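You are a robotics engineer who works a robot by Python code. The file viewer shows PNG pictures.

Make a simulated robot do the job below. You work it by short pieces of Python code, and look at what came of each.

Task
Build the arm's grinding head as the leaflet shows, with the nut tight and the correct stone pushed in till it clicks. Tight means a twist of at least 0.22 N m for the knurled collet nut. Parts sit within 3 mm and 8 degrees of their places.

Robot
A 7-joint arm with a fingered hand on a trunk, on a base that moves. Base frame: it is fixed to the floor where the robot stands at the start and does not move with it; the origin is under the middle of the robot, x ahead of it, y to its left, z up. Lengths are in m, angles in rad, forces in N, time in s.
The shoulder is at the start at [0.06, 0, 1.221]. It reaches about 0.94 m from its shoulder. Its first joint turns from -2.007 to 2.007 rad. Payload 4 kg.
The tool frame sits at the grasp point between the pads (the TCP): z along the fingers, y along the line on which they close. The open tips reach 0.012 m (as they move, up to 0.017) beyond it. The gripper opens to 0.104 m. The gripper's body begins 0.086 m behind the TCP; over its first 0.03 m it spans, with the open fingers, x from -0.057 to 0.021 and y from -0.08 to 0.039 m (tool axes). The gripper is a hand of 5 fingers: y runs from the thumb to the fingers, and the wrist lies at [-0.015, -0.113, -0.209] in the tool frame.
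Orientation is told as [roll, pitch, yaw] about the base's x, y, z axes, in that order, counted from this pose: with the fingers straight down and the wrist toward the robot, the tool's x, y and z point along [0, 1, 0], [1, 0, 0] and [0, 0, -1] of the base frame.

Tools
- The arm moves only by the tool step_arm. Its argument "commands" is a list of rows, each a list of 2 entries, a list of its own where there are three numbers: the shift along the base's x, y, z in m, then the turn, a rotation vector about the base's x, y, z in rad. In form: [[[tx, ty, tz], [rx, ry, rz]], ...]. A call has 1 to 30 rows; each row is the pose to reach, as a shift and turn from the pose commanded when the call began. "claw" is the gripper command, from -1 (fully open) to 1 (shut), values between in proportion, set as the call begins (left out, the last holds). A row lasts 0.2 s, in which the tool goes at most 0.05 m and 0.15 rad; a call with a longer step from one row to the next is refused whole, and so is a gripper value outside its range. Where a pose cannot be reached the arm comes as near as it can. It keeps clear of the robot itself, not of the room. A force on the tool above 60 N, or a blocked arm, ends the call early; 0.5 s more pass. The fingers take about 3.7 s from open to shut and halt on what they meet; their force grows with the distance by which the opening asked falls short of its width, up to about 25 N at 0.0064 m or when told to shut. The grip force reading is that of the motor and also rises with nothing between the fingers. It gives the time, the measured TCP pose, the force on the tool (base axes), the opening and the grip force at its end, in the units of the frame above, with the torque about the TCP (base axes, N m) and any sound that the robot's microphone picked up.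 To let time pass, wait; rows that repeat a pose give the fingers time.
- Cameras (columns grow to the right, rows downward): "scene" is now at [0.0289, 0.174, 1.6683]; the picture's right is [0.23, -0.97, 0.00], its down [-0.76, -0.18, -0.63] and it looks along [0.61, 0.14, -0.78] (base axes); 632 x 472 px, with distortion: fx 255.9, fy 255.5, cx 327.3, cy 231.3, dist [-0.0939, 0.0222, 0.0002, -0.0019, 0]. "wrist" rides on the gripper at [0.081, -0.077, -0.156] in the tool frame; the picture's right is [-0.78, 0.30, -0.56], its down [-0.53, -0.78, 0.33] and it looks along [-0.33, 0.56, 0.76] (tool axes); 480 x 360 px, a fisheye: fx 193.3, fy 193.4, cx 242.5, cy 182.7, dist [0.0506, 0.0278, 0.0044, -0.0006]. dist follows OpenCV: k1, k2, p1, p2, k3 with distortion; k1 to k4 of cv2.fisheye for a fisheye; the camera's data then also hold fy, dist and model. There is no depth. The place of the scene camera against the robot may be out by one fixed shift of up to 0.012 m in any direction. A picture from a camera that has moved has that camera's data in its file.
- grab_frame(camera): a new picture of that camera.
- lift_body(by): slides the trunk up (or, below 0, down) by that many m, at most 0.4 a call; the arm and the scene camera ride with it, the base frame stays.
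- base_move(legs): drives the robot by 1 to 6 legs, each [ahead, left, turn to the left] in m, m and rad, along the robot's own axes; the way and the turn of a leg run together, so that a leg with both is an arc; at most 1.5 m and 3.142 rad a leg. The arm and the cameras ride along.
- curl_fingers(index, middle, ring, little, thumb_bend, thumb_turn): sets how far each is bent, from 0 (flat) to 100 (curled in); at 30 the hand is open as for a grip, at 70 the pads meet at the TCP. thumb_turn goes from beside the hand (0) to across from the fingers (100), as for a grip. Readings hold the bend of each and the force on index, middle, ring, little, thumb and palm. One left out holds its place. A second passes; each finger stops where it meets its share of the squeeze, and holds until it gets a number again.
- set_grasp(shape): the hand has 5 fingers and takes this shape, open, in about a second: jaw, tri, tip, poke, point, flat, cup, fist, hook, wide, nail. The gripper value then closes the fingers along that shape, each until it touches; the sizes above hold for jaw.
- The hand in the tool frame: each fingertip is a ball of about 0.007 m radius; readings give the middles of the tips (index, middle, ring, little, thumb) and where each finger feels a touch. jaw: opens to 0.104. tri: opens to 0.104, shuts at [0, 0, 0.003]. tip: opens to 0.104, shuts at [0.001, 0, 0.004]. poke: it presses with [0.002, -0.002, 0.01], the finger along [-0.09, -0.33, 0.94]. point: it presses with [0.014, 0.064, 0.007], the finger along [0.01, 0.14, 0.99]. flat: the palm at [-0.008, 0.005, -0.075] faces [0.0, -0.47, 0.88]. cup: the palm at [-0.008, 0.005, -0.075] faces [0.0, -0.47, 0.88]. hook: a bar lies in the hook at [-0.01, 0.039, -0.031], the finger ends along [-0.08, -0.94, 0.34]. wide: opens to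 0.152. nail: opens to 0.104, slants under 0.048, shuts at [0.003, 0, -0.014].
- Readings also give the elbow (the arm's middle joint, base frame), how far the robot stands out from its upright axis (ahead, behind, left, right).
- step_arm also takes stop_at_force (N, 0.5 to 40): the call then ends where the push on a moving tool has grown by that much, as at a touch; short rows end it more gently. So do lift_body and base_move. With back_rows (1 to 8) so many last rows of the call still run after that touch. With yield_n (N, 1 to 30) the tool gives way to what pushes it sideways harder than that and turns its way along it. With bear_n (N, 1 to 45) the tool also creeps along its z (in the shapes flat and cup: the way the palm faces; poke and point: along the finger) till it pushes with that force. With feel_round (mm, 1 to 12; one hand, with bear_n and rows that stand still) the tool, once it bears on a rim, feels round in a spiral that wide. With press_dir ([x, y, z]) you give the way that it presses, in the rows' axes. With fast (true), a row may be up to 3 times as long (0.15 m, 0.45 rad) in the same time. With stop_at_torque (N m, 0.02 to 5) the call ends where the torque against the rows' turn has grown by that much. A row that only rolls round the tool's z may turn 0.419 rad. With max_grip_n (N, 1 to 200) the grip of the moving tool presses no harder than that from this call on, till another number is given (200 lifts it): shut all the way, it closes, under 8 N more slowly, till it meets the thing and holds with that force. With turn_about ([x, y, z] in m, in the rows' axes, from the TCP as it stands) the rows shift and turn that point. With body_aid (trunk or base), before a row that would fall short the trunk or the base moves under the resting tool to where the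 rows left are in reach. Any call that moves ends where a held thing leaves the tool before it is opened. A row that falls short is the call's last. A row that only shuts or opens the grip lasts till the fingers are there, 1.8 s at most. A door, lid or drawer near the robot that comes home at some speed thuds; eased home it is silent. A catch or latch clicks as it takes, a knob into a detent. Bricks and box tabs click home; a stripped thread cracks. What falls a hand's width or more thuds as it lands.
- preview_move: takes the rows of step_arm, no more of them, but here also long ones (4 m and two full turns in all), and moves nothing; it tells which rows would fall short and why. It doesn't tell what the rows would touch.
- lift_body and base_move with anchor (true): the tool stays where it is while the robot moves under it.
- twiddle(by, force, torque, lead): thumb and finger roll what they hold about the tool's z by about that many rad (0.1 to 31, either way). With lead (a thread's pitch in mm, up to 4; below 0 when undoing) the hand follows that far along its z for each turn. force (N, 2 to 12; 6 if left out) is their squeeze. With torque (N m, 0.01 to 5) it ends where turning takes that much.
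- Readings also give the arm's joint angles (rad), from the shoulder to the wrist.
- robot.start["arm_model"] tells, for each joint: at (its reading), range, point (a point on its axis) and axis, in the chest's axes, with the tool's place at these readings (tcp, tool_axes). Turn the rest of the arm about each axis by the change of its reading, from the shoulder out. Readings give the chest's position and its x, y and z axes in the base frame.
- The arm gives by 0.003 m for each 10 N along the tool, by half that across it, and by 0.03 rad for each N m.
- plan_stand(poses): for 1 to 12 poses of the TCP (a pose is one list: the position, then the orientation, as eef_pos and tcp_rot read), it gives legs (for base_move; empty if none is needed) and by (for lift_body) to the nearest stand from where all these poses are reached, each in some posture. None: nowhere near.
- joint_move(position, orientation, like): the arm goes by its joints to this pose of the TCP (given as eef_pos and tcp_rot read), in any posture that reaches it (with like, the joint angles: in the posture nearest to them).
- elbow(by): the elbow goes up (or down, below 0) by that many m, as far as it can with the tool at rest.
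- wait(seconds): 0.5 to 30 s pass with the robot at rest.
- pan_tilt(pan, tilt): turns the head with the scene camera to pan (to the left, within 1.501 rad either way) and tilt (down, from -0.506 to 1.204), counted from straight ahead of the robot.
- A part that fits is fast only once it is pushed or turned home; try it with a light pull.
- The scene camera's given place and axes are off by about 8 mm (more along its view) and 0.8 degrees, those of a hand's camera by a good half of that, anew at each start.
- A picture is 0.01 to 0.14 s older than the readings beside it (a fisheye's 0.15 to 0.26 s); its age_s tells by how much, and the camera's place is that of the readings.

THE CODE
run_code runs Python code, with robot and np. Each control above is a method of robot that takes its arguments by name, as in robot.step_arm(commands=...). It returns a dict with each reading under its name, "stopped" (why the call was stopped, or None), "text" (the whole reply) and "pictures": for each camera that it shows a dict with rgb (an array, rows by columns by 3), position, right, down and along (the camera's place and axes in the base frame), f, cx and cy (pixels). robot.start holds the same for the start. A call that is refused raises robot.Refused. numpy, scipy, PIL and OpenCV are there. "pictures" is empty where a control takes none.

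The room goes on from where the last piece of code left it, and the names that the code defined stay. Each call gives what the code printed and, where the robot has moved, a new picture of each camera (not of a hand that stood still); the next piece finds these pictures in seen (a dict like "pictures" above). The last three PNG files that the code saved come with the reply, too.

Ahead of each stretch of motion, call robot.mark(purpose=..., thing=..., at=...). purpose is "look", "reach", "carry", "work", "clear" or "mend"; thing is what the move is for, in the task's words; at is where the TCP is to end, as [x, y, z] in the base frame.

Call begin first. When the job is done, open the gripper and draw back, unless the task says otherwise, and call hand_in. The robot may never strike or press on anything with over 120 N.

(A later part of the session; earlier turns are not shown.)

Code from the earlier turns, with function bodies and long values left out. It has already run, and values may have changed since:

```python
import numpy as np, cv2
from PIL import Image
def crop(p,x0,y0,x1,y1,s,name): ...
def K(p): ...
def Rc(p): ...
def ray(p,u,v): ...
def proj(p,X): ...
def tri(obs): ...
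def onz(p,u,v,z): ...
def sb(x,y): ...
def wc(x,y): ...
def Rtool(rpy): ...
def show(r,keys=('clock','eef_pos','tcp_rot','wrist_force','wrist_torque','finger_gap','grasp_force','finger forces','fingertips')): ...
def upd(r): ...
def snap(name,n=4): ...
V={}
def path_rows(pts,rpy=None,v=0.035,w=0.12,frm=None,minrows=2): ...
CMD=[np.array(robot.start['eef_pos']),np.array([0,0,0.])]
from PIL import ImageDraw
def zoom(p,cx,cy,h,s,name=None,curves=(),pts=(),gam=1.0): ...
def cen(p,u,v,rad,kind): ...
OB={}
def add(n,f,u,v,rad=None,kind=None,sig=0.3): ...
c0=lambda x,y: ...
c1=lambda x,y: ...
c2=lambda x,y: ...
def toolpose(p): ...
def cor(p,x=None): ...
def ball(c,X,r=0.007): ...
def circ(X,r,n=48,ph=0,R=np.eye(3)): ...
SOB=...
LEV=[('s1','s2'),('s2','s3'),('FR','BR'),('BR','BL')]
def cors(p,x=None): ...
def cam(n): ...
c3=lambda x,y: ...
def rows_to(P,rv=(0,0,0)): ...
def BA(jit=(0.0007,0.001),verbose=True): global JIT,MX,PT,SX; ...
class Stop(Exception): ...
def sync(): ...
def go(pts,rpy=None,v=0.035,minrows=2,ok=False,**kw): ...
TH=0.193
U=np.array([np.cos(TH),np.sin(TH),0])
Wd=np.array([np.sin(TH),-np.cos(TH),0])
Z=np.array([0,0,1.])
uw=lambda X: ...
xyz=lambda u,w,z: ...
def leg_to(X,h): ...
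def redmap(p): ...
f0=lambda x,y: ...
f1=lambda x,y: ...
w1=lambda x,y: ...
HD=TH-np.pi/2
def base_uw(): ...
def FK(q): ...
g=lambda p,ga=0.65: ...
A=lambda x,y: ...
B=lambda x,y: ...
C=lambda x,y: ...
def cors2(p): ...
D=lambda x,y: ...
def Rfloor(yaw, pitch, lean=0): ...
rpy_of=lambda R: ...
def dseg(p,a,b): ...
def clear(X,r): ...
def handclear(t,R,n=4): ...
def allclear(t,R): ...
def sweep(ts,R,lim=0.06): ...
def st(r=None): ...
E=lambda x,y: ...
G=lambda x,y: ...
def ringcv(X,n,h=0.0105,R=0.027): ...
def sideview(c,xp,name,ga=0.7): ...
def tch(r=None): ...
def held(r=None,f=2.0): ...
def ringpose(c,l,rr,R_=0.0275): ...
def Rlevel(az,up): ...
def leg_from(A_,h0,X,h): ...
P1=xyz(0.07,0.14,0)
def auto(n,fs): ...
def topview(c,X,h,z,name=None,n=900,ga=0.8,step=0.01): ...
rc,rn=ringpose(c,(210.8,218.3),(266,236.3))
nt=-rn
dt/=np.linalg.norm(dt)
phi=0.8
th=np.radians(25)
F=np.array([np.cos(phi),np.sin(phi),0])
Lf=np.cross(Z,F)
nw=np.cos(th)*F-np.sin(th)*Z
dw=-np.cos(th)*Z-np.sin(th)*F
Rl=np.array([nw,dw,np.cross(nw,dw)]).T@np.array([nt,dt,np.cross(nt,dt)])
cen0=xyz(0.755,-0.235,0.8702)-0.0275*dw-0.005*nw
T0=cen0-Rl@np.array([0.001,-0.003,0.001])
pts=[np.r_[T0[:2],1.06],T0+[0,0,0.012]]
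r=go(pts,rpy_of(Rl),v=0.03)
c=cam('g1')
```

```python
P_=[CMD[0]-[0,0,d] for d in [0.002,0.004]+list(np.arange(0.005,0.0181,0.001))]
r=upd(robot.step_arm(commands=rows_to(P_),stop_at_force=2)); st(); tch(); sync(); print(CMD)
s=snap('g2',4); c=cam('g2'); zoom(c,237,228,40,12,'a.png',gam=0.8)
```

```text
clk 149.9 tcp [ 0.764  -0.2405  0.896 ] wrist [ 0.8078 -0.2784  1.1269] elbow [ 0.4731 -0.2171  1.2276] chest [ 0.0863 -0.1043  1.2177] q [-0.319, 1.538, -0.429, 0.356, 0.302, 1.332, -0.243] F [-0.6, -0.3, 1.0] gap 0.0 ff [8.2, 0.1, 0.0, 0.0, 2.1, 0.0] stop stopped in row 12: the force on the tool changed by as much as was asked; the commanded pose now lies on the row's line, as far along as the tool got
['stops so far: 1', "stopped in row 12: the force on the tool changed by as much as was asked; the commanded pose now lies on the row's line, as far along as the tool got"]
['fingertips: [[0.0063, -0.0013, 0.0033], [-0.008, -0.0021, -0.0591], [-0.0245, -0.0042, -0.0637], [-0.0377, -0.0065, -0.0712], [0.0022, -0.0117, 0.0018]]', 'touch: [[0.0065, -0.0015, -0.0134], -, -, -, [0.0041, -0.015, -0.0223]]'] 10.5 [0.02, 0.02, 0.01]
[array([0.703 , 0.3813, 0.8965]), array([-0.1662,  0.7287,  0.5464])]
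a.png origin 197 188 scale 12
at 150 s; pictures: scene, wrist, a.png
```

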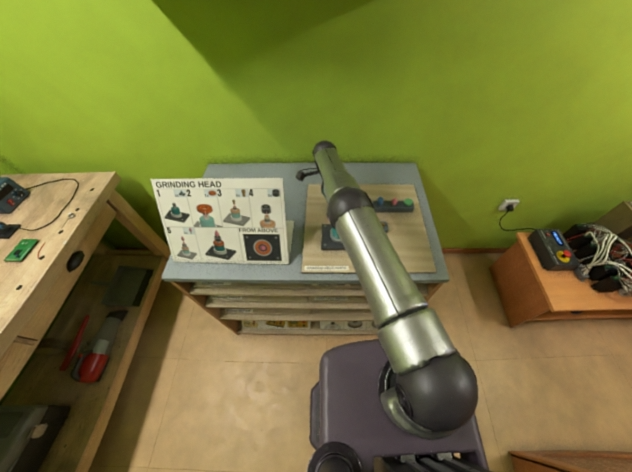

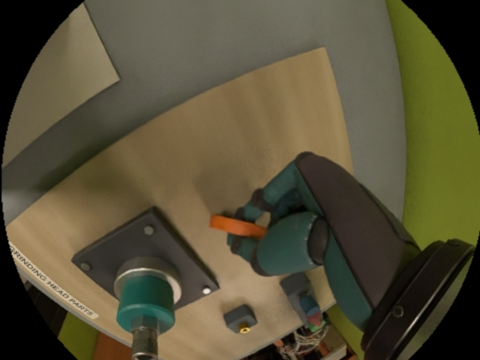

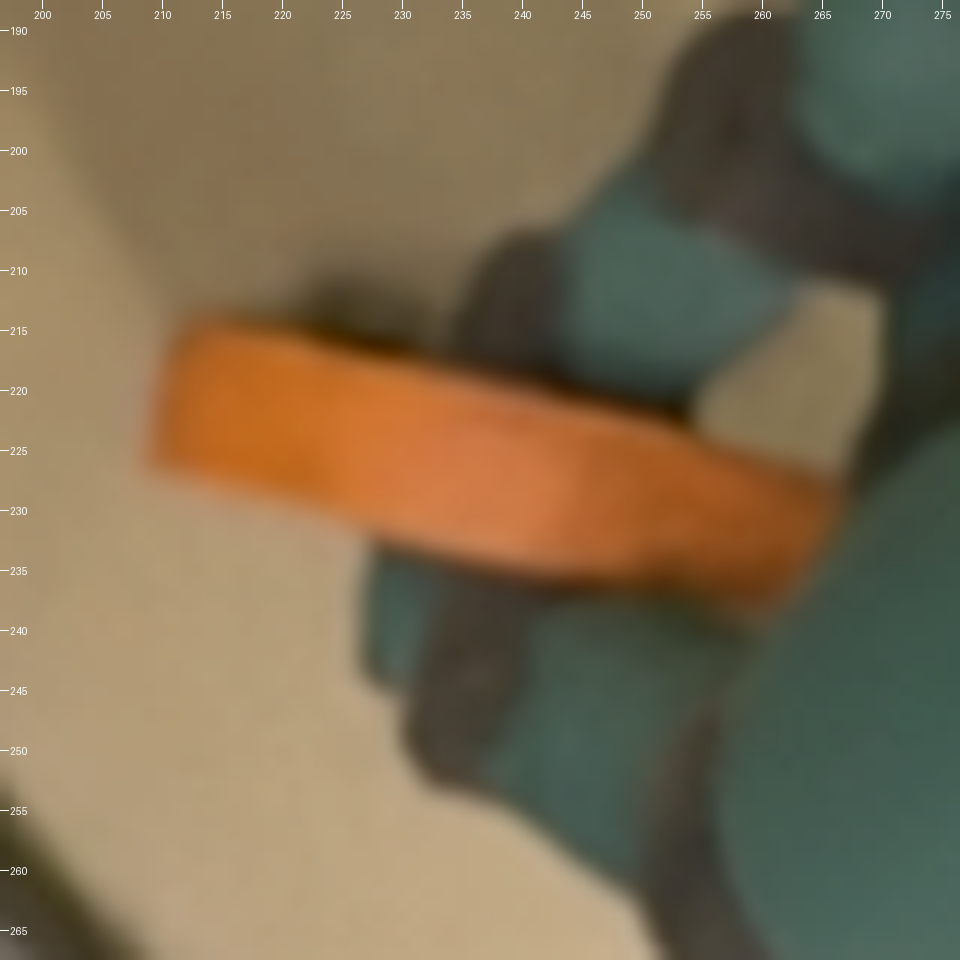

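```python
I0=CMD[0]+Rtool(CMD[1])@[0.004,-0.001,0.003]
rp=[-0.1,0.5,0.6]; t=I0+0.022*F-0.006*Z-Rtool(rp)@[0.001,0.025,0.004]
r=go(t,rp,claw=0.31,minrows=5,ok=True); st(); tch()
s=snap('g3',2); c=cam('g3'); zoom(c,237,228,50,10,'a.png',gam=0.8)
```

```text
clk 152.2 tcp [ 0.7595 -0.2453  0.9045] wrist [ 0.7591 -0.2525  1.1425] elbow [ 0.4522 -0.2283  1.3204] chest [ 0.0862 -0.1044  1.2177] q [-0.379, 1.279, -0.363, 0.874, 0.365, 0.881, -0.374] F [-0.2, -0.4, -0.7] gap 0.0368 ff [0.0, 0.0, 0.0, 0.0, 0.0, 0.0] stop None
['stops so far: 1']
['fingertips: [[-0.0002, 0.024, 0.0039], [-0.0084, -0.0048, -0.0483], [-0.0261, -0.0067, -0.0564], [-0.0355, -0.0086, -0.0621], [-0.0001, -0.0264, 0.003]]'] 0.1 [-0.01, 0.0, 0.04]
a.png origin 187 178 scale 10
at 152 s; pictures: scene, wrist, a.png
```

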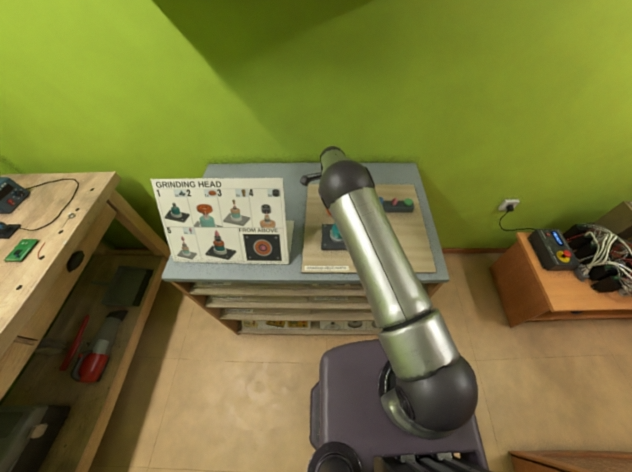

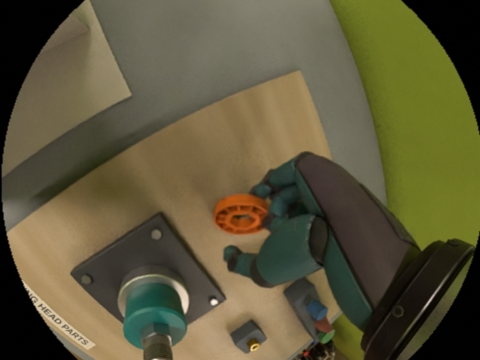

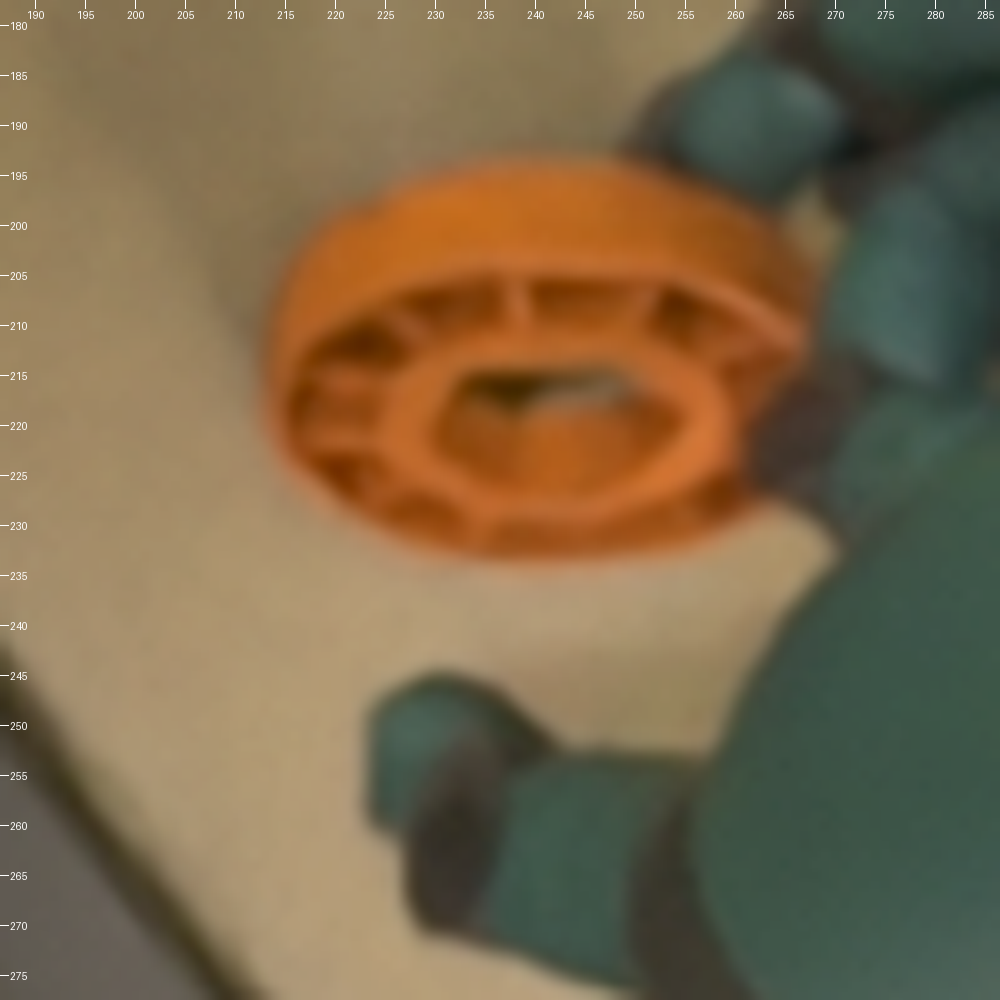

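```python
rp=[0,0.1,0.85]; t=I0+0.060*F+0.006*Lf-0.008*Z-Rtool(rp)@[0.001,0.045,0.004]; print(t)
r=go(t,rp,claw=-0.42,minrows=8,ok=True); st(); tch()
s=snap('g4',4); c=cam('g4'); zoom(c,237,228,50,10,'a.png',gam=0.8)
```

```text
[0.7075 0.3958 0.8949]
clk 154.2 tcp [ 0.7717 -0.2507  0.8959] wrist [ 0.708  -0.1838  1.1153] elbow [ 0.4622 -0.1275  1.3622] chest [ 0.0867 -0.1022  1.2177] q [-0.066, 1.147, 0.115, 1.211, 0.513, 0.353, -1.004] F [0.5, -0.2, 0.3] gap 0.0736 ff [0.1, 0.0, 0.0, 0.0, 0.1, 0.0] stop None
['stops so far: 1']
['fingertips: [[0.0, 0.0438, 0.0042], [-0.0074, -0.0043, -0.0468], [-0.0261, -0.0067, -0.0564], [-0.0355, -0.0086, -0.0621], [-0.0007, -0.0448, 0.0036]]'] 0.0 [-0.03, -0.01, 0.0]
a.png origin 187 178 scale 10
at 154 s; pictures: scene, wrist, a.png
```

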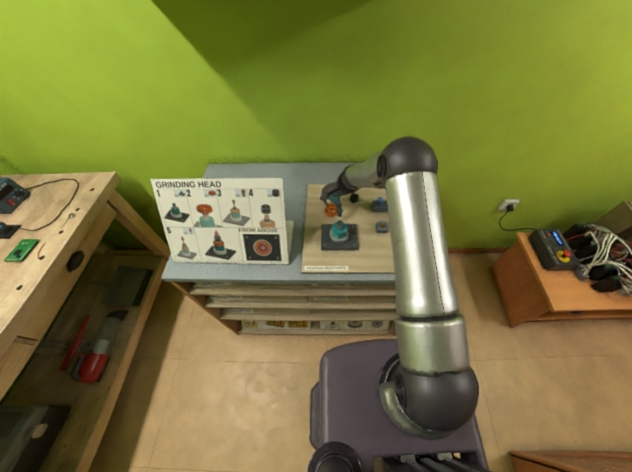

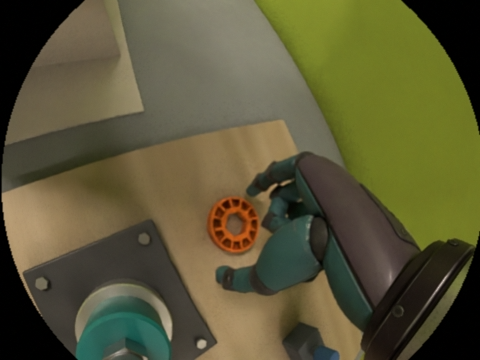

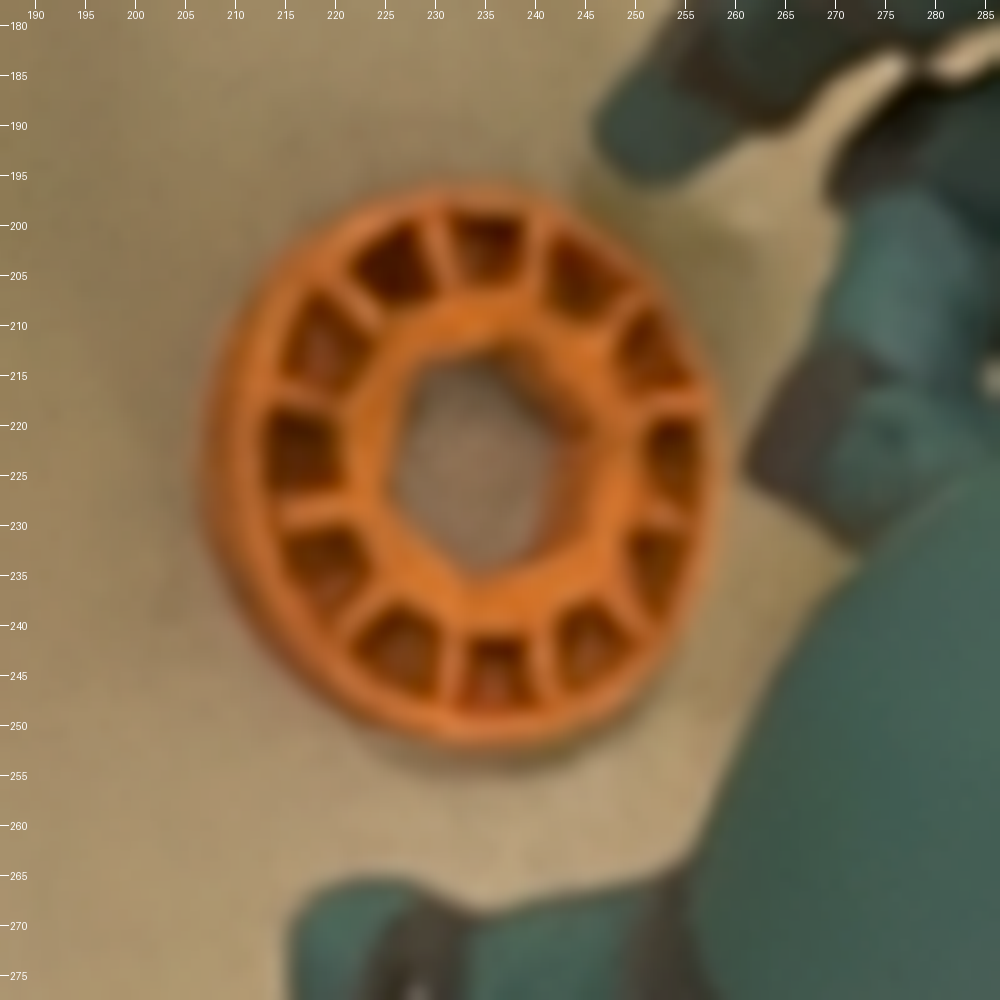

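```python
def cen2(p,u,v,rad,kind):
    a=p['rgb'].astype(float).mean(2)*(1 if kind=='b' else -1); yy,xx=np.mgrid[:a.shape[0],:a.shape[1]]
    for it in range(3):
        d2=(xx-u)**2+(yy-v)**2; m=d2<=rad**2; hi=np.mean(a[d2<=(0.35*rad)**2]); lo=np.median(a[m&(d2>(0.8*rad)**2)])
        w=np.clip((a-(lo+0.25*(hi-lo)))/(0.5*(hi-lo)),0,1)*m; u,v=(w*xx).sum()/w.sum(),(w*yy).sum()/w.sum()
    return float(u),float(v)
def auto(n,fs):
    c=cam(n)
    for f in fs:
        X=PT[f]; u,v=proj(c,X)[0]; sc=200/np.linalg.norm(X-c['position'])
        q=cen2(V[n]['wrist'],u,v,(0.0085 if f=='sp' else 0.0066)*sc,'d' if f=='sp' else 'b'); print(n,f,np.round(np.array(q)-[u,v],2))
        if np.hypot(q[0]-u,q[1]-v)<3.5: OB[(n,f)]=(q,0.35)
for n in('g1','g2','g3','g4'): auto(n,['s1','s3','s4'])
add('g1','BL',318.5,48,sig=1); add('g4','BL',284,119,sig=1)
so=BA()
zoom(cam('g1'),147,325,30,16,'b.png',pts=[(PT['sp'],'red')],gam=0.8)
c=cam('g4'); hx=[(227.6,213.6),(238.8,210.6),(246.3,220.6),(243.7,232.2),(234,236.2),(224.8,227.2)]
H=np.array([onz(c,u,v,0.8805) for u,v in hx]); m=H.mean(0); print(m,np.linalg.norm(H-m,axis=1),np.degrees(np.arctan2(*(H-m)[:,[1,0]].T))%60)
topview(c,m,0.035,0.8805,'a.png',step=0.005)
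```

```text
g1 s1 [-1.6   1.59]
g1 s3 [0.56 1.21]
g1 s4 [-0.16  0.73]
g2 s1 [-1.4   1.41]
g2 s3 [0.76 1.55]
g2 s4 [0.1  0.86]
g3 s1 [0.94 0.11]
g3 s3 [2.1  0.14]
g3 s4 [ 1.96 -0.13]
g4 s1 [-0.52  3.34]
g4 s3 [0.41 1.95]
g4 s4 [-0.42  2.17]
g1 BL (318.5, 48) (318.5, 48)
g4 BL (284, 119) (284, 119)
cost 46.01767040397744 n 278 mount [-0.0021  0.0124  0.0077 -0.0007 -0.0032  0.0016] [0.0009 0.0009 0.001  0.0019 0.0019 0.0016] scene [ 0.01    0.0017 -0.0135 -0.0001 -0.0084  0.0115]
BL [0.8426 0.5271 0.8702] [0.0017 0.0015 0.0008]
BR [0.9277 0.0758 0.8702] [0.0029 0.0016 0.0007]
FR [ 0.5161 -0.0031  0.8702] [0.0011 0.001  0.0007]
co [0.6588 0.1959 0.8991] [0.0021 0.0013 0.0025]
coh [0.6567 0.1953 0.9044] [0.0039 0.0021 0.005 ]
gr [0.7782 0.1079 0.9116] [0.0023 0.001  0.0018]
hub [0.6141 0.0725 0.8852] [0.0018 0.0012 0.003 ]
nut [0.7818 0.3148 0.899 ] [0.0049 0.0036 0.0037]
pk [0.7672 0.1616 0.9186] [0.0024 0.001  0.0018]
s1 [0.5407 0.3904 0.8876] [0.0009 0.0008 0.0009]
s2 [0.56   0.288  0.8877] [0.0008 0.0008 0.0009]
s3 [0.6429 0.3041 0.8877] [0.0009 0.0008 0.0009]
s4 [0.6235 0.4062 0.8876] [0.0009 0.0008 0.0009]
sp [0.5911 0.347  0.9678] [0.0009 0.0008 0.001 ]
g0 [-0.0003 -0.0001 -0.     -0.0001  0.0003 -0.    ]
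g1 [-0.0004  0.0007  0.0004  0.0003  0.0004  0.0002]
g2 [-0.0002  0.0007  0.0007  0.0003  0.0002 -0.0001]
g3 [ 0.0007 -0.0009  0.0003 -0.0001 -0.0005 -0.0001]
g4 [ 0.0001  0.0011 -0.0004 -0.0002  0.0001  0.0004]
v0 [-0.0002 -0.0004 -0.     -0.0002 -0.0001 -0.0003]
v1 [ 0.0003  0.      0.0002  0.0003 -0.     -0.0003]
v2 [-0.0005  0.0004 -0.0012  0.0003  0.0002  0.0005]
v3 [ 0.0008 -0.     -0.0001 -0.     -0.0005 -0.0001]
v4 [ 0.0001  0.0003  0.0002  0.     -0.      0.0001]
v6 [ 0.0001 -0.0003 -0.0002  0.      0.0001 -0.0002]
v7 [-0.0005 -0.0004 -0.0004 -0.0003 -0.0001 -0.0001]
b.png origin 117 295 scale 16
[0.712  0.3986 0.8805] [0.0133 0.0136 0.0127 0.0125 0.0131 0.0132] [59.5217 59.6458 58.8457 59.298   3.1398  2.3439]
at 154 s; pictures: b.png, a.png
```

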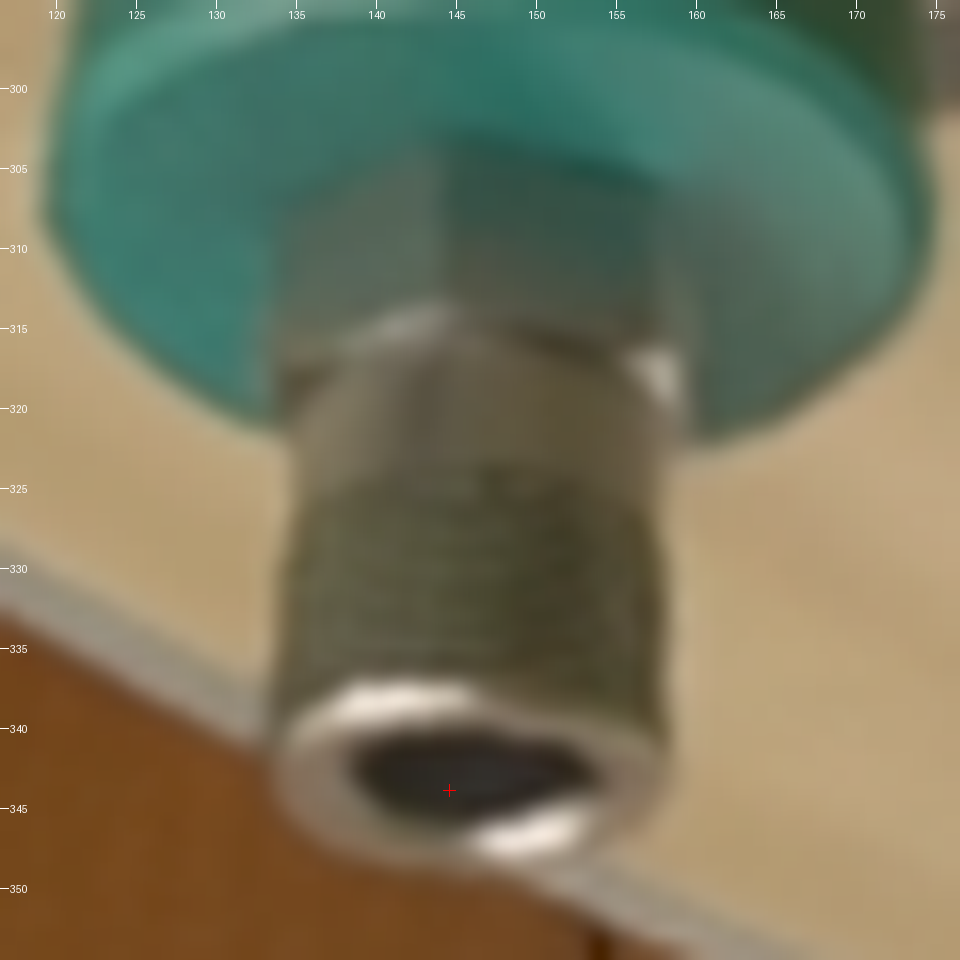

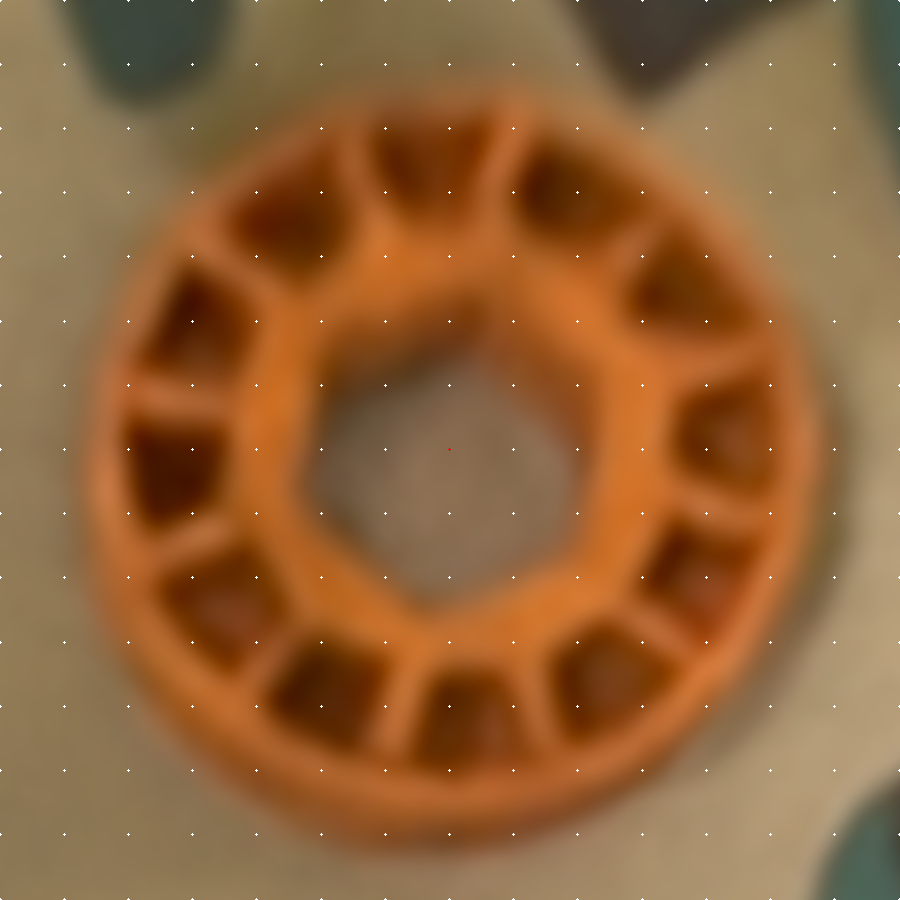

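```python
add('g1','sp',146.0,343.0,sig=.35); so=BA(jit=(0.0009,0.0012),verbose=False); sp=PT['sp']; print(sp)
c=cam('g1')
for z in(0.934,0.936):
    H=np.array([onz(c,u,v,z) for u,v in [(134,307.3),(144.2,302.8),(157.3,305.8)]])-sp; print(z,np.hypot(H[:,0],H[:,1]),np.degrees(np.arctan2(H[:,1],H[:,0]))%60)
def spcv(ph=20): return [(circ(sp,0.006),'cyan'),(circ(sp,0.01),'cyan'),(circ(sp-[0,0,0.033],0.024),'yellow'),(circ(sp-[0,0,0.033],0.0121,6,np.radians(ph)),'red'),(circ(sp-[0,0,0.023],0.0121,6,np.radians(ph)),'red'),(circ(sp-[0,0,0.013],0.01),'cyan')]
zoom(c,147,325,30,16,'b.png',spcv(),gam=0.8)
c=cam('g4'); m=np.array([onz(c,u,v,0.8805) for u,v in hx]).mean(0); print(m)
robot.mark(purpose='reach',thing='orange fan ring',at=[float(m[0]),float(m[1]),0.882])
r=upd(robot.set_grasp(shape='tri')); print(r['fingertips'])
r=go([m[0],m[1],0.887],[0,-0.018,0.85],claw=-0.25,minrows=5); st()
P_=[CMD[0]-[0,0,d] for d in np.arange(0.001,0.0101,0.001)]
r=upd(robot.step_arm(commands=rows_to(P_),stop_at_force=3)); st(); tch(); sync(); print(CMD)
s=snap('g5',4); c=cam('g5'); topview(c,c['t'],0.04,0.8805,'a.png',step=0.005)
```

```text
g1 sp (146.0, 343.0) (146.0, 343.0)
cost 45.335634064718064 n 280 mount [-0.0019  0.0123  0.0077 -0.0021 -0.0032  0.0026] [0.001  0.0009 0.0011 0.0021 0.0021 0.0017] scene [ 0.0103  0.0018 -0.0131 -0.0007 -0.0082  0.0126]
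[0.5914 0.3469 0.9675]
0.934 [0.0121 0.0101 0.011 ] [21.003  14.9297  3.1666]
0.936 [0.0126 0.0127 0.0127] [ 7.7114 10.9791 13.8763]
b.png origin 117 295 scale 16
[0.7119 0.3984 0.8805]
[[0.0078, 0.0591, 0.0026], [-0.0089, 0.0532, 0.0038], [-0.0261, -0.0067, -0.0564], [-0.0355, -0.0086, -0.0621], [-0.0004, -0.06, 0.0019]]
clk 156.6 tcp [ 0.776  -0.253   0.8875] wrist [ 0.6929 -0.1712  1.0951] elbow [ 0.4671 -0.0807  1.3498] chest [ 0.0868 -0.1021  1.2177] q [0.08, 1.182, 0.319, 1.269, 0.525, 0.199, -1.175] F [0.1, -0.1, 0.1] gap 0.064 ff [0.1, 0.0, 0.0, 0.0, 0.1, 0.0] stop None
['stops so far: 1']
clk 158.8 tcp [ 0.7748 -0.2527  0.8822] wrist [ 0.6921 -0.1712  1.09  ] elbow [ 0.4701 -0.0799  1.3472] chest [ 0.0866 -0.1024  1.2177] q [0.08, 1.196, 0.321, 1.262, 0.522, 0.195, -1.175] F [-0.1, -0.4, 0.9] gap 0.0643 ff [0.1, 0.0, 0.0, 0.0, 0.4, 0.1] stop stopped in row 9: the force on the tool changed by as much as was asked; the commanded pose now lies on the row's line, as far along as the tool got
['stops so far: 1', "stopped in row 9: the force on the tool changed by as much as was asked; the commanded pose now lies on the row's line, as far along as the tool got"]
['fingertips: [[0.008, 0.039, 0.0038], [-0.0094, 0.0394, 0.0039], [-0.0251, -0.0068, -0.0543], [-0.0373, -0.008, -0.0608], [0.0003, -0.04, 0.003]]', 'touch: [-, -, -, -, [0.0042, -0.0452, 0.012]]'] 0.1 [-0.04, 0.01, -0.01]
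[array([0.7115, 0.3961, 0.8818]), array([-0.0031, -0.0115,  0.8515])]
at 159 s; pictures: scene, wrist, b.png, a.png
```

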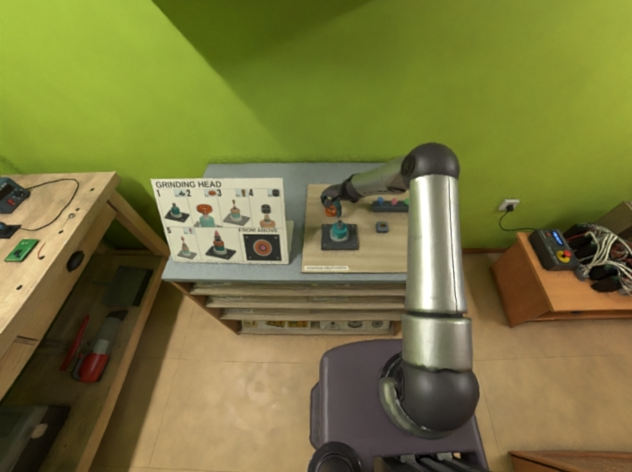

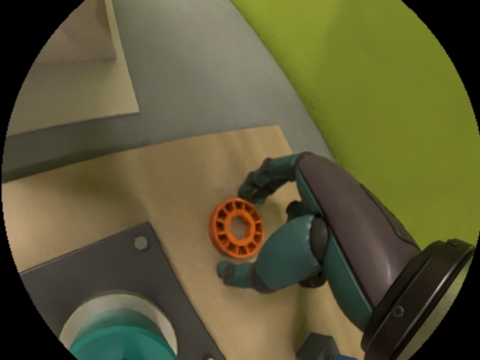

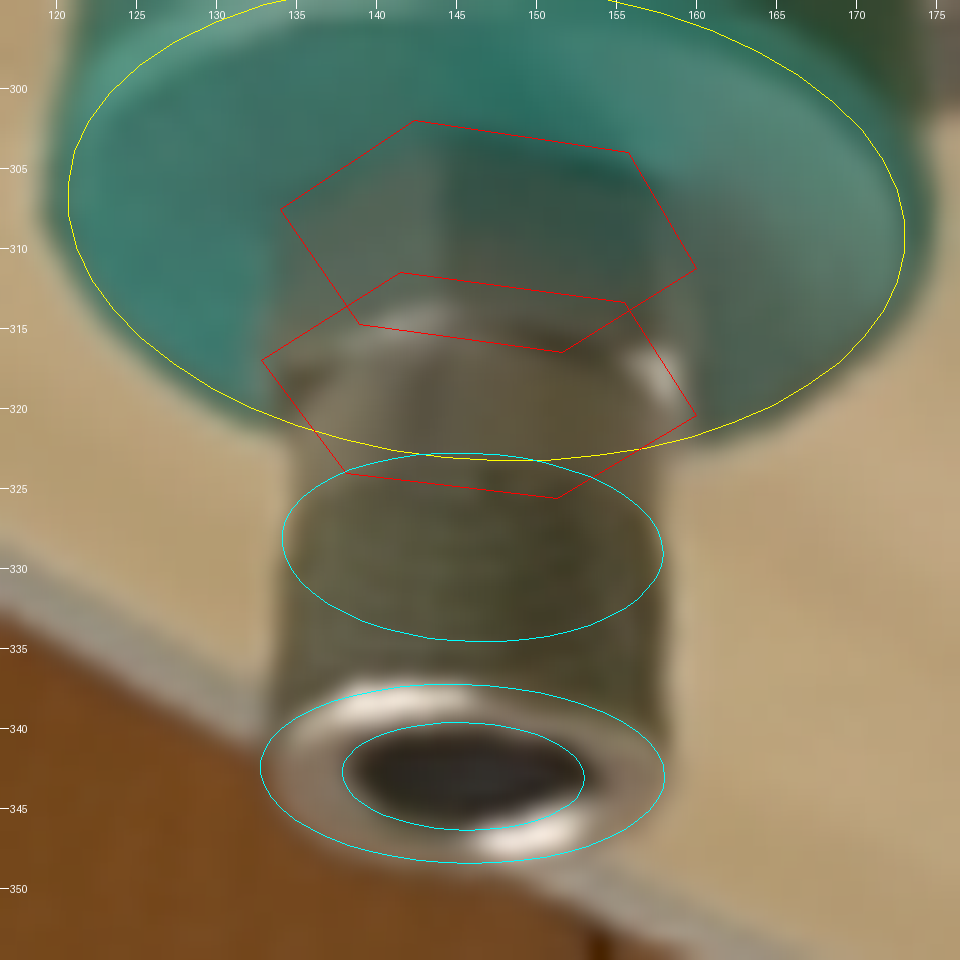

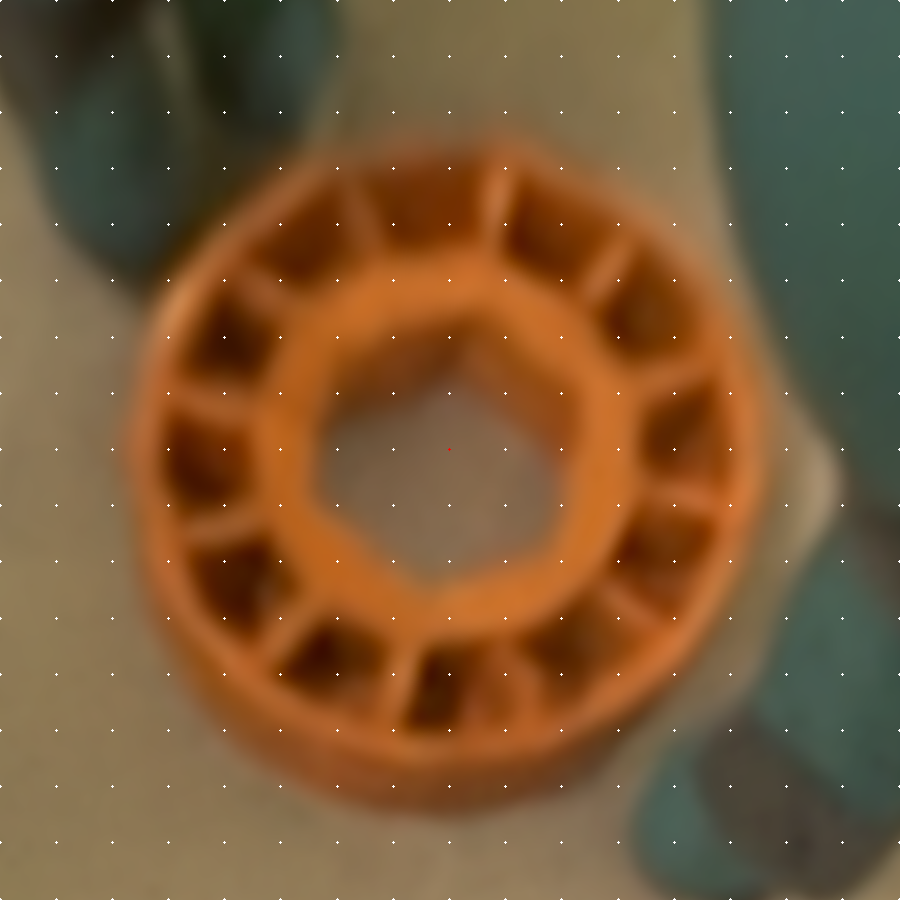

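```python
r=go(CMD[0]-[0,0,0.0002],claw=1,max_grip_n=4,minrows=4,ok=True); st(); tch()
s=snap('g6',4); c=cam('g6'); topview(c,c['t'],0.04,0.8805,'a.png',step=0.005); print(c['t'])
```

```text
clk 160.6 tcp [ 0.7752 -0.2527  0.8824] wrist [ 0.6921 -0.171   1.09  ] elbow [ 0.4676 -0.0799  1.3478] chest [ 0.0866 -0.1022  1.2177] q [0.08, 1.196, 0.323, 1.26, 0.522, 0.195, -1.176] F [1.1, -0.3, 1.8] gap 0.05 ff [1.8, 1.9, 0.0, 0.0, 5.5, 0.1] stop None
['stops so far: 1']
['fingertips: [[0.0086, 0.031, 0.0043], [-0.0091, 0.0307, 0.0036], [-0.0248, -0.0065, -0.0606], [-0.0354, -0.0062, -0.067], [0.0001, -0.0355, 0.0033]]', 'touch: [[0.0069, 0.0256, 0.0038], [-0.0081, 0.0237, 0.0044], -, -, [0.0009, -0.0329, 0.0069]]'] 4.3 [-0.06, 0.04, 0.04]
[0.7115 0.396  0.8817]
at 161 s; pictures: scene, wrist, a.png
```

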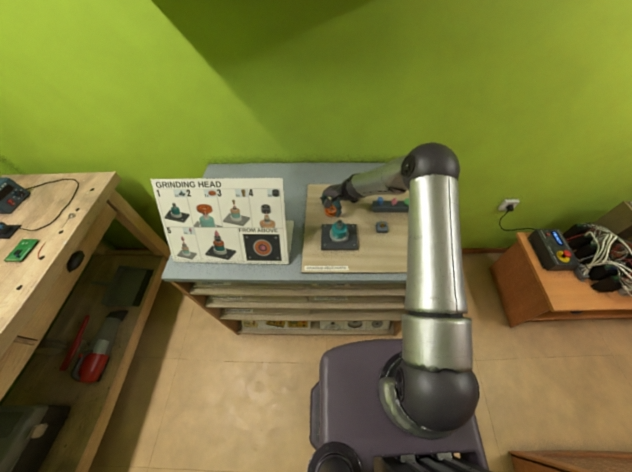

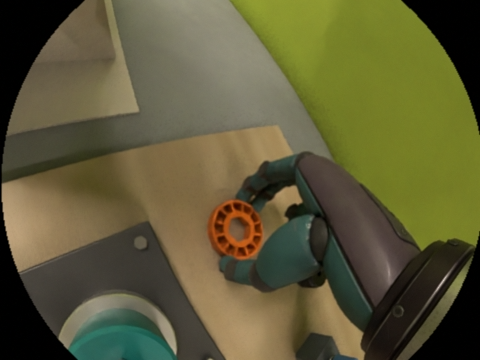

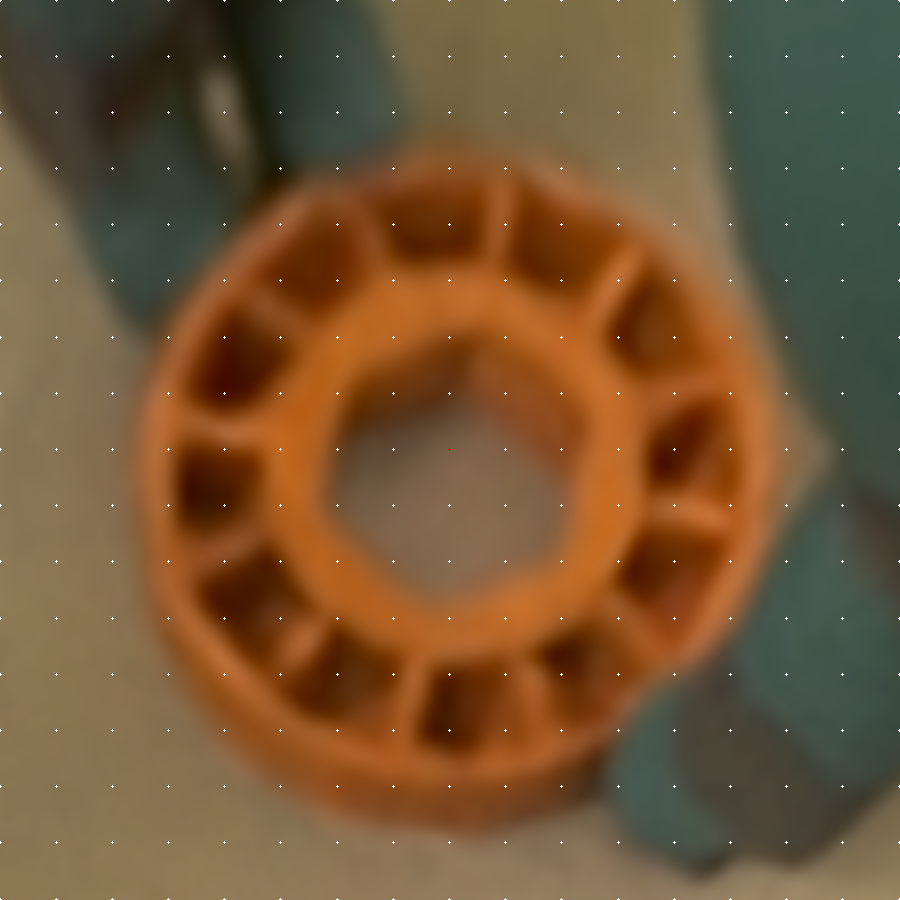

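```python
tg=xyz(0.693,-0.174,0.903)
robot.mark(purpose='mend',thing='orange fan ring, onto the plate corner for a deeper grip',at=[float(tg[0]),float(tg[1]),0.896])
r=go([CMD[0]+[0,0,0.021],tg],v=0.022); st(); tch()
s=snap('g7',2); c=cam('g7'); topview(c,c['t'],0.04,c['t'][2]-0.0012,'a.png',step=0.005); print(uw(c['t']),uw(PT['s3']))
```

```text
clk 163.0 tcp [ 0.6948 -0.1758  0.9033] wrist [ 0.6121 -0.0939  1.111 ] elbow [0.4241 0.0264 1.3862] chest [ 0.0864 -0.1017  1.2177] q [0.438, 1.075, 0.552, 1.641, 0.435, 0.056, -1.339] F [-0.6, -0.1, -1.0] gap 0.05 ff [1.9, 1.9, 0.0, 0.1, 3.8, 0.1] stop None
['stops so far: 1']
['fingertips: [[0.0086, 0.031, 0.0043], [-0.0085, 0.0298, 0.0019], [-0.0254, -0.0057, -0.0622], [-0.0354, -0.0062, -0.067], [0.0001, -0.0355, 0.0033]]', 'touch: [[0.0068, 0.0264, 0.0041], [-0.0076, 0.0235, 0.004], -, -, [-0.0002, -0.0303, 0.0034]]'] 3.5 [0.02, 0.01, 0.01]
[ 0.6938 -0.1745  0.9034] [ 0.689  -0.175   0.8879]
at 163 s; pictures: scene, wrist, a.png
```

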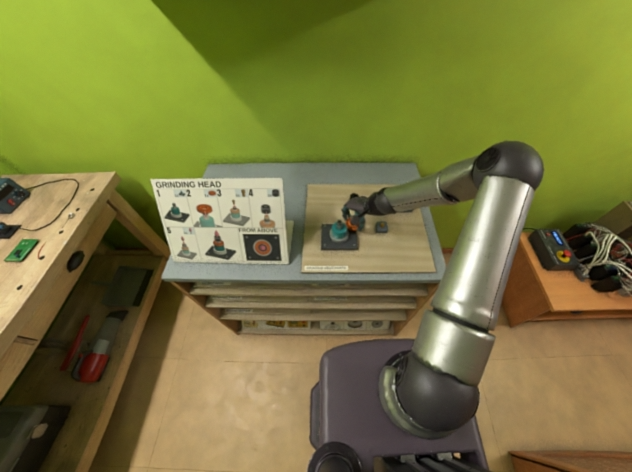

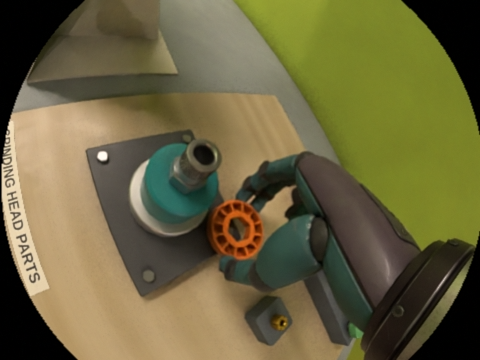

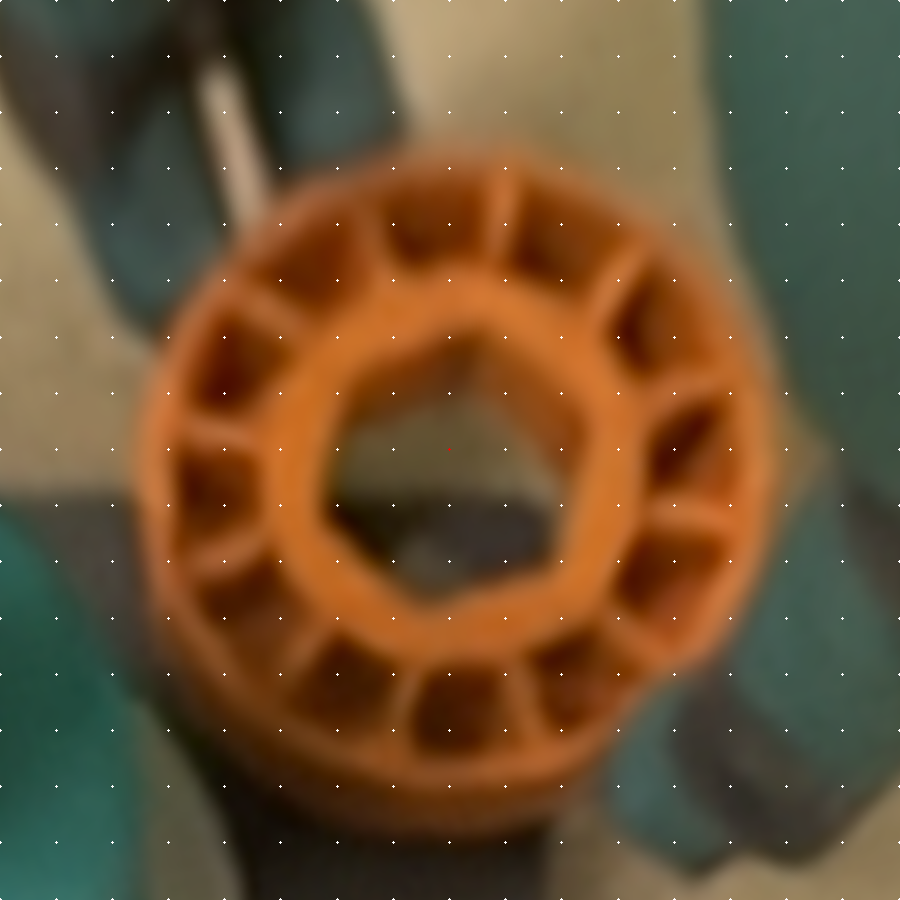

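```python
P_=[xyz(0.6912,-0.1745,z) for z in [0.9015,0.8995]+list(np.arange(0.898,0.8919,-0.001))]
r=upd(robot.step_arm(commands=rows_to(P_),stop_at_force=2)); st(); tch(); sync(); print(uw(CMD[0]))
s=snap('g8',4); c=cam('g8'); topview(c,c['t'],0.04,c['t'][2]-0.0012,'a.png',step=0.005)
```

```text
clk 165.2 tcp [ 0.6923 -0.1757  0.8961] wrist [ 0.6096 -0.0937  1.1038] elbow [0.4243 0.0271 1.3787] chest [ 0.0852 -0.1021  1.2184] q [0.443, 1.094, 0.559, 1.641, 0.426, 0.042, -1.344] F [-0.2, 0.5, 2.0] gap 0.0499 ff [2.3, 1.5, 0.0, 0.1, 3.9, 0.0] stop stopped in row 9: the force on the tool changed by as much as was asked; the commanded pose now lies on the row's line, as far along as the tool got
['stops so far: 1', "stopped in row 9: the force on the tool changed by as much as was asked; the commanded pose now lies on the row's line, as far along as the tool got"]
['fingertips: [[0.0086, 0.031, 0.0043], [-0.0098, 0.0303, 0.0041], [-0.0257, -0.0065, -0.0631], [-0.037, -0.0075, -0.068], [0.0009, -0.0352, 0.0027]]', 'touch: [[0.0076, 0.0266, 0.0048], [-0.0073, 0.0257, 0.0035], -, -, [0.0008, -0.0295, 0.0034]]'] 3.7 [0.01, 0.01, 0.03]
[ 0.6916 -0.1755  0.8961]
at 165 s; pictures: scene, wrist, a.png
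```

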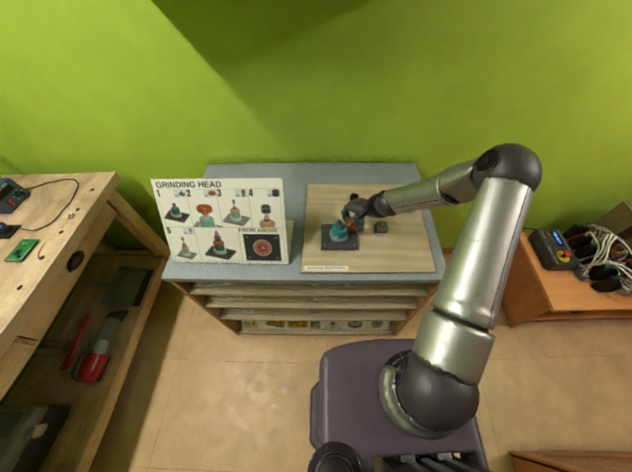

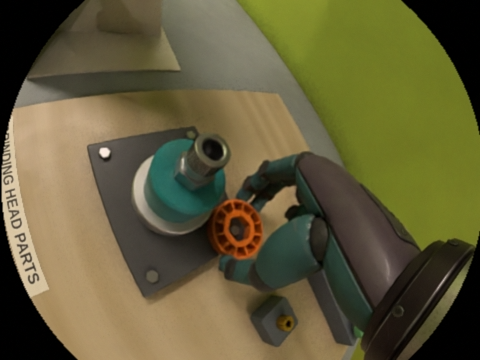

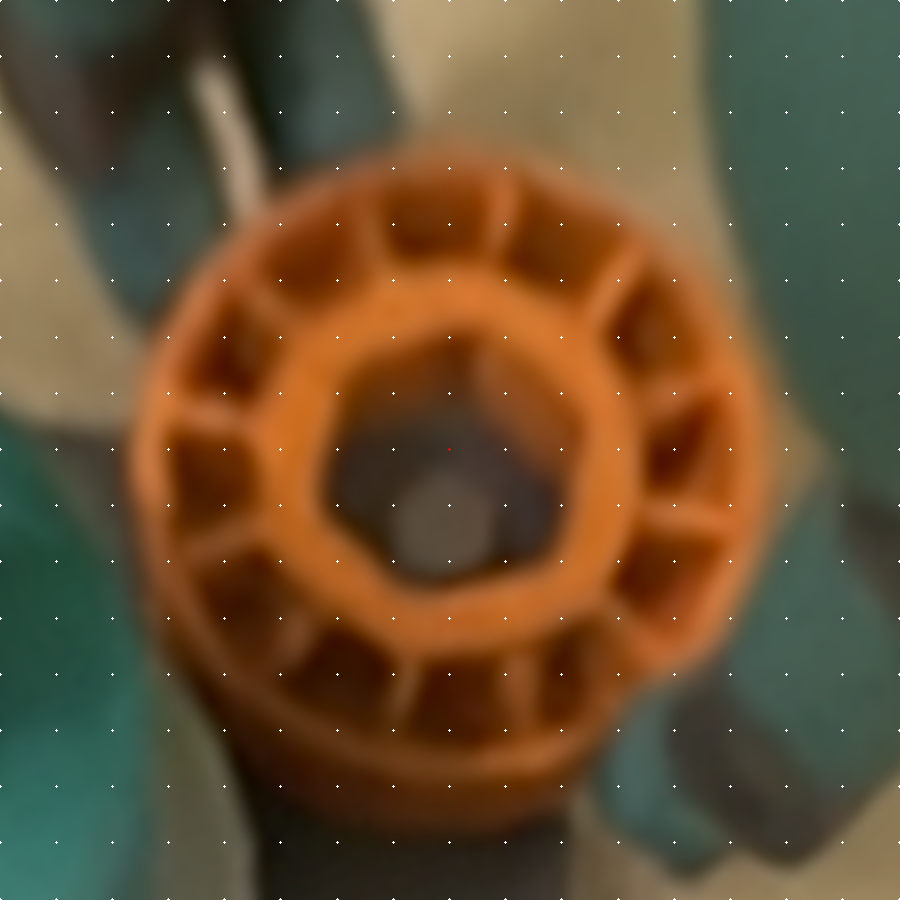

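```python
rows=[[[0,0,0.0003],[0,0,0]]]*2+path_rows([xyz(0.6905,-0.1748,0.8926)],[0,0,0.85],frm=CMD,minrows=3)
r=upd(robot.step_arm(commands=rows,claw=-0.15)); CMD[0]=xyz(0.6905,-0.1748,0.8926); CMD[1]=np.array([0,0,0.85]); st(); tch()
s=snap('g9',2); c=cam('g9'); topview(c,c['t'],0.04,0.8945,'b.png',step=0.005)
if r['stopped'] is None and max(r['finger forces'])<1:
    r=go(CMD[0],claw=1,max_grip_n=6,minrows=1,ok=True); st(); tch()
s=snap('g10',4); c=cam('g10'); topview(c,c['t'],0.04,c['t'][2]+0.002,'a.png',step=0.005); print(uw(c['t']))
```

```text
clk 167.2 tcp [ 0.6924 -0.1754  0.8915] wrist [ 0.6114 -0.0953  1.1006] elbow [0.428  0.0248 1.3808] chest [ 0.0853 -0.1024  1.2184] q [0.426, 1.094, 0.541, 1.635, 0.429, 0.047, -1.337] F [0.5, -0.7, -0.6] gap 0.0606 ff [0.0, 0.0, 0.1, 0.0, 0.1, 0.0] stop None
['stops so far: 1']
['fingertips: [[0.0081, 0.0372, 0.0047], [-0.0096, 0.0373, 0.0043], [-0.0248, -0.0067, -0.0551], [-0.0364, -0.0085, -0.0626], [0.0007, -0.0385, 0.0035]]'] 0.1 [0.01, -0.02, 0.03]
clk 169.2 tcp [ 0.6922 -0.1751  0.8918] wrist [ 0.6114 -0.0948  1.1008] elbow [0.428  0.0248 1.3808] chest [ 0.0853 -0.1021  1.2184] q [0.426, 1.094, 0.539, 1.635, 0.429, 0.047, -1.337] F [-0.9, 0.2, -0.4] gap 0.0493 ff [3.4, 2.6, 0.0, 0.0, 6.2, 0.0] stop None
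['stops so far: 1']
['fingertips: [[0.0089, 0.0307, 0.0042], [-0.0087, 0.0293, 0.0038], [-0.0252, -0.0059, -0.0639], [-0.0366, -0.0063, -0.0701], [-0.0004, -0.0335, 0.0035]]', 'touch: [[0.0072, 0.0269, 0.0032], [-0.0077, 0.0246, 0.0052], -, -, [0.0003, -0.0276, 0.0029]]'] 6.7 [0.01, 0.02, 0.03]
[ 0.6895 -0.1743  0.8915]
at 169 s; pictures: scene, wrist, b.png, a.png
```

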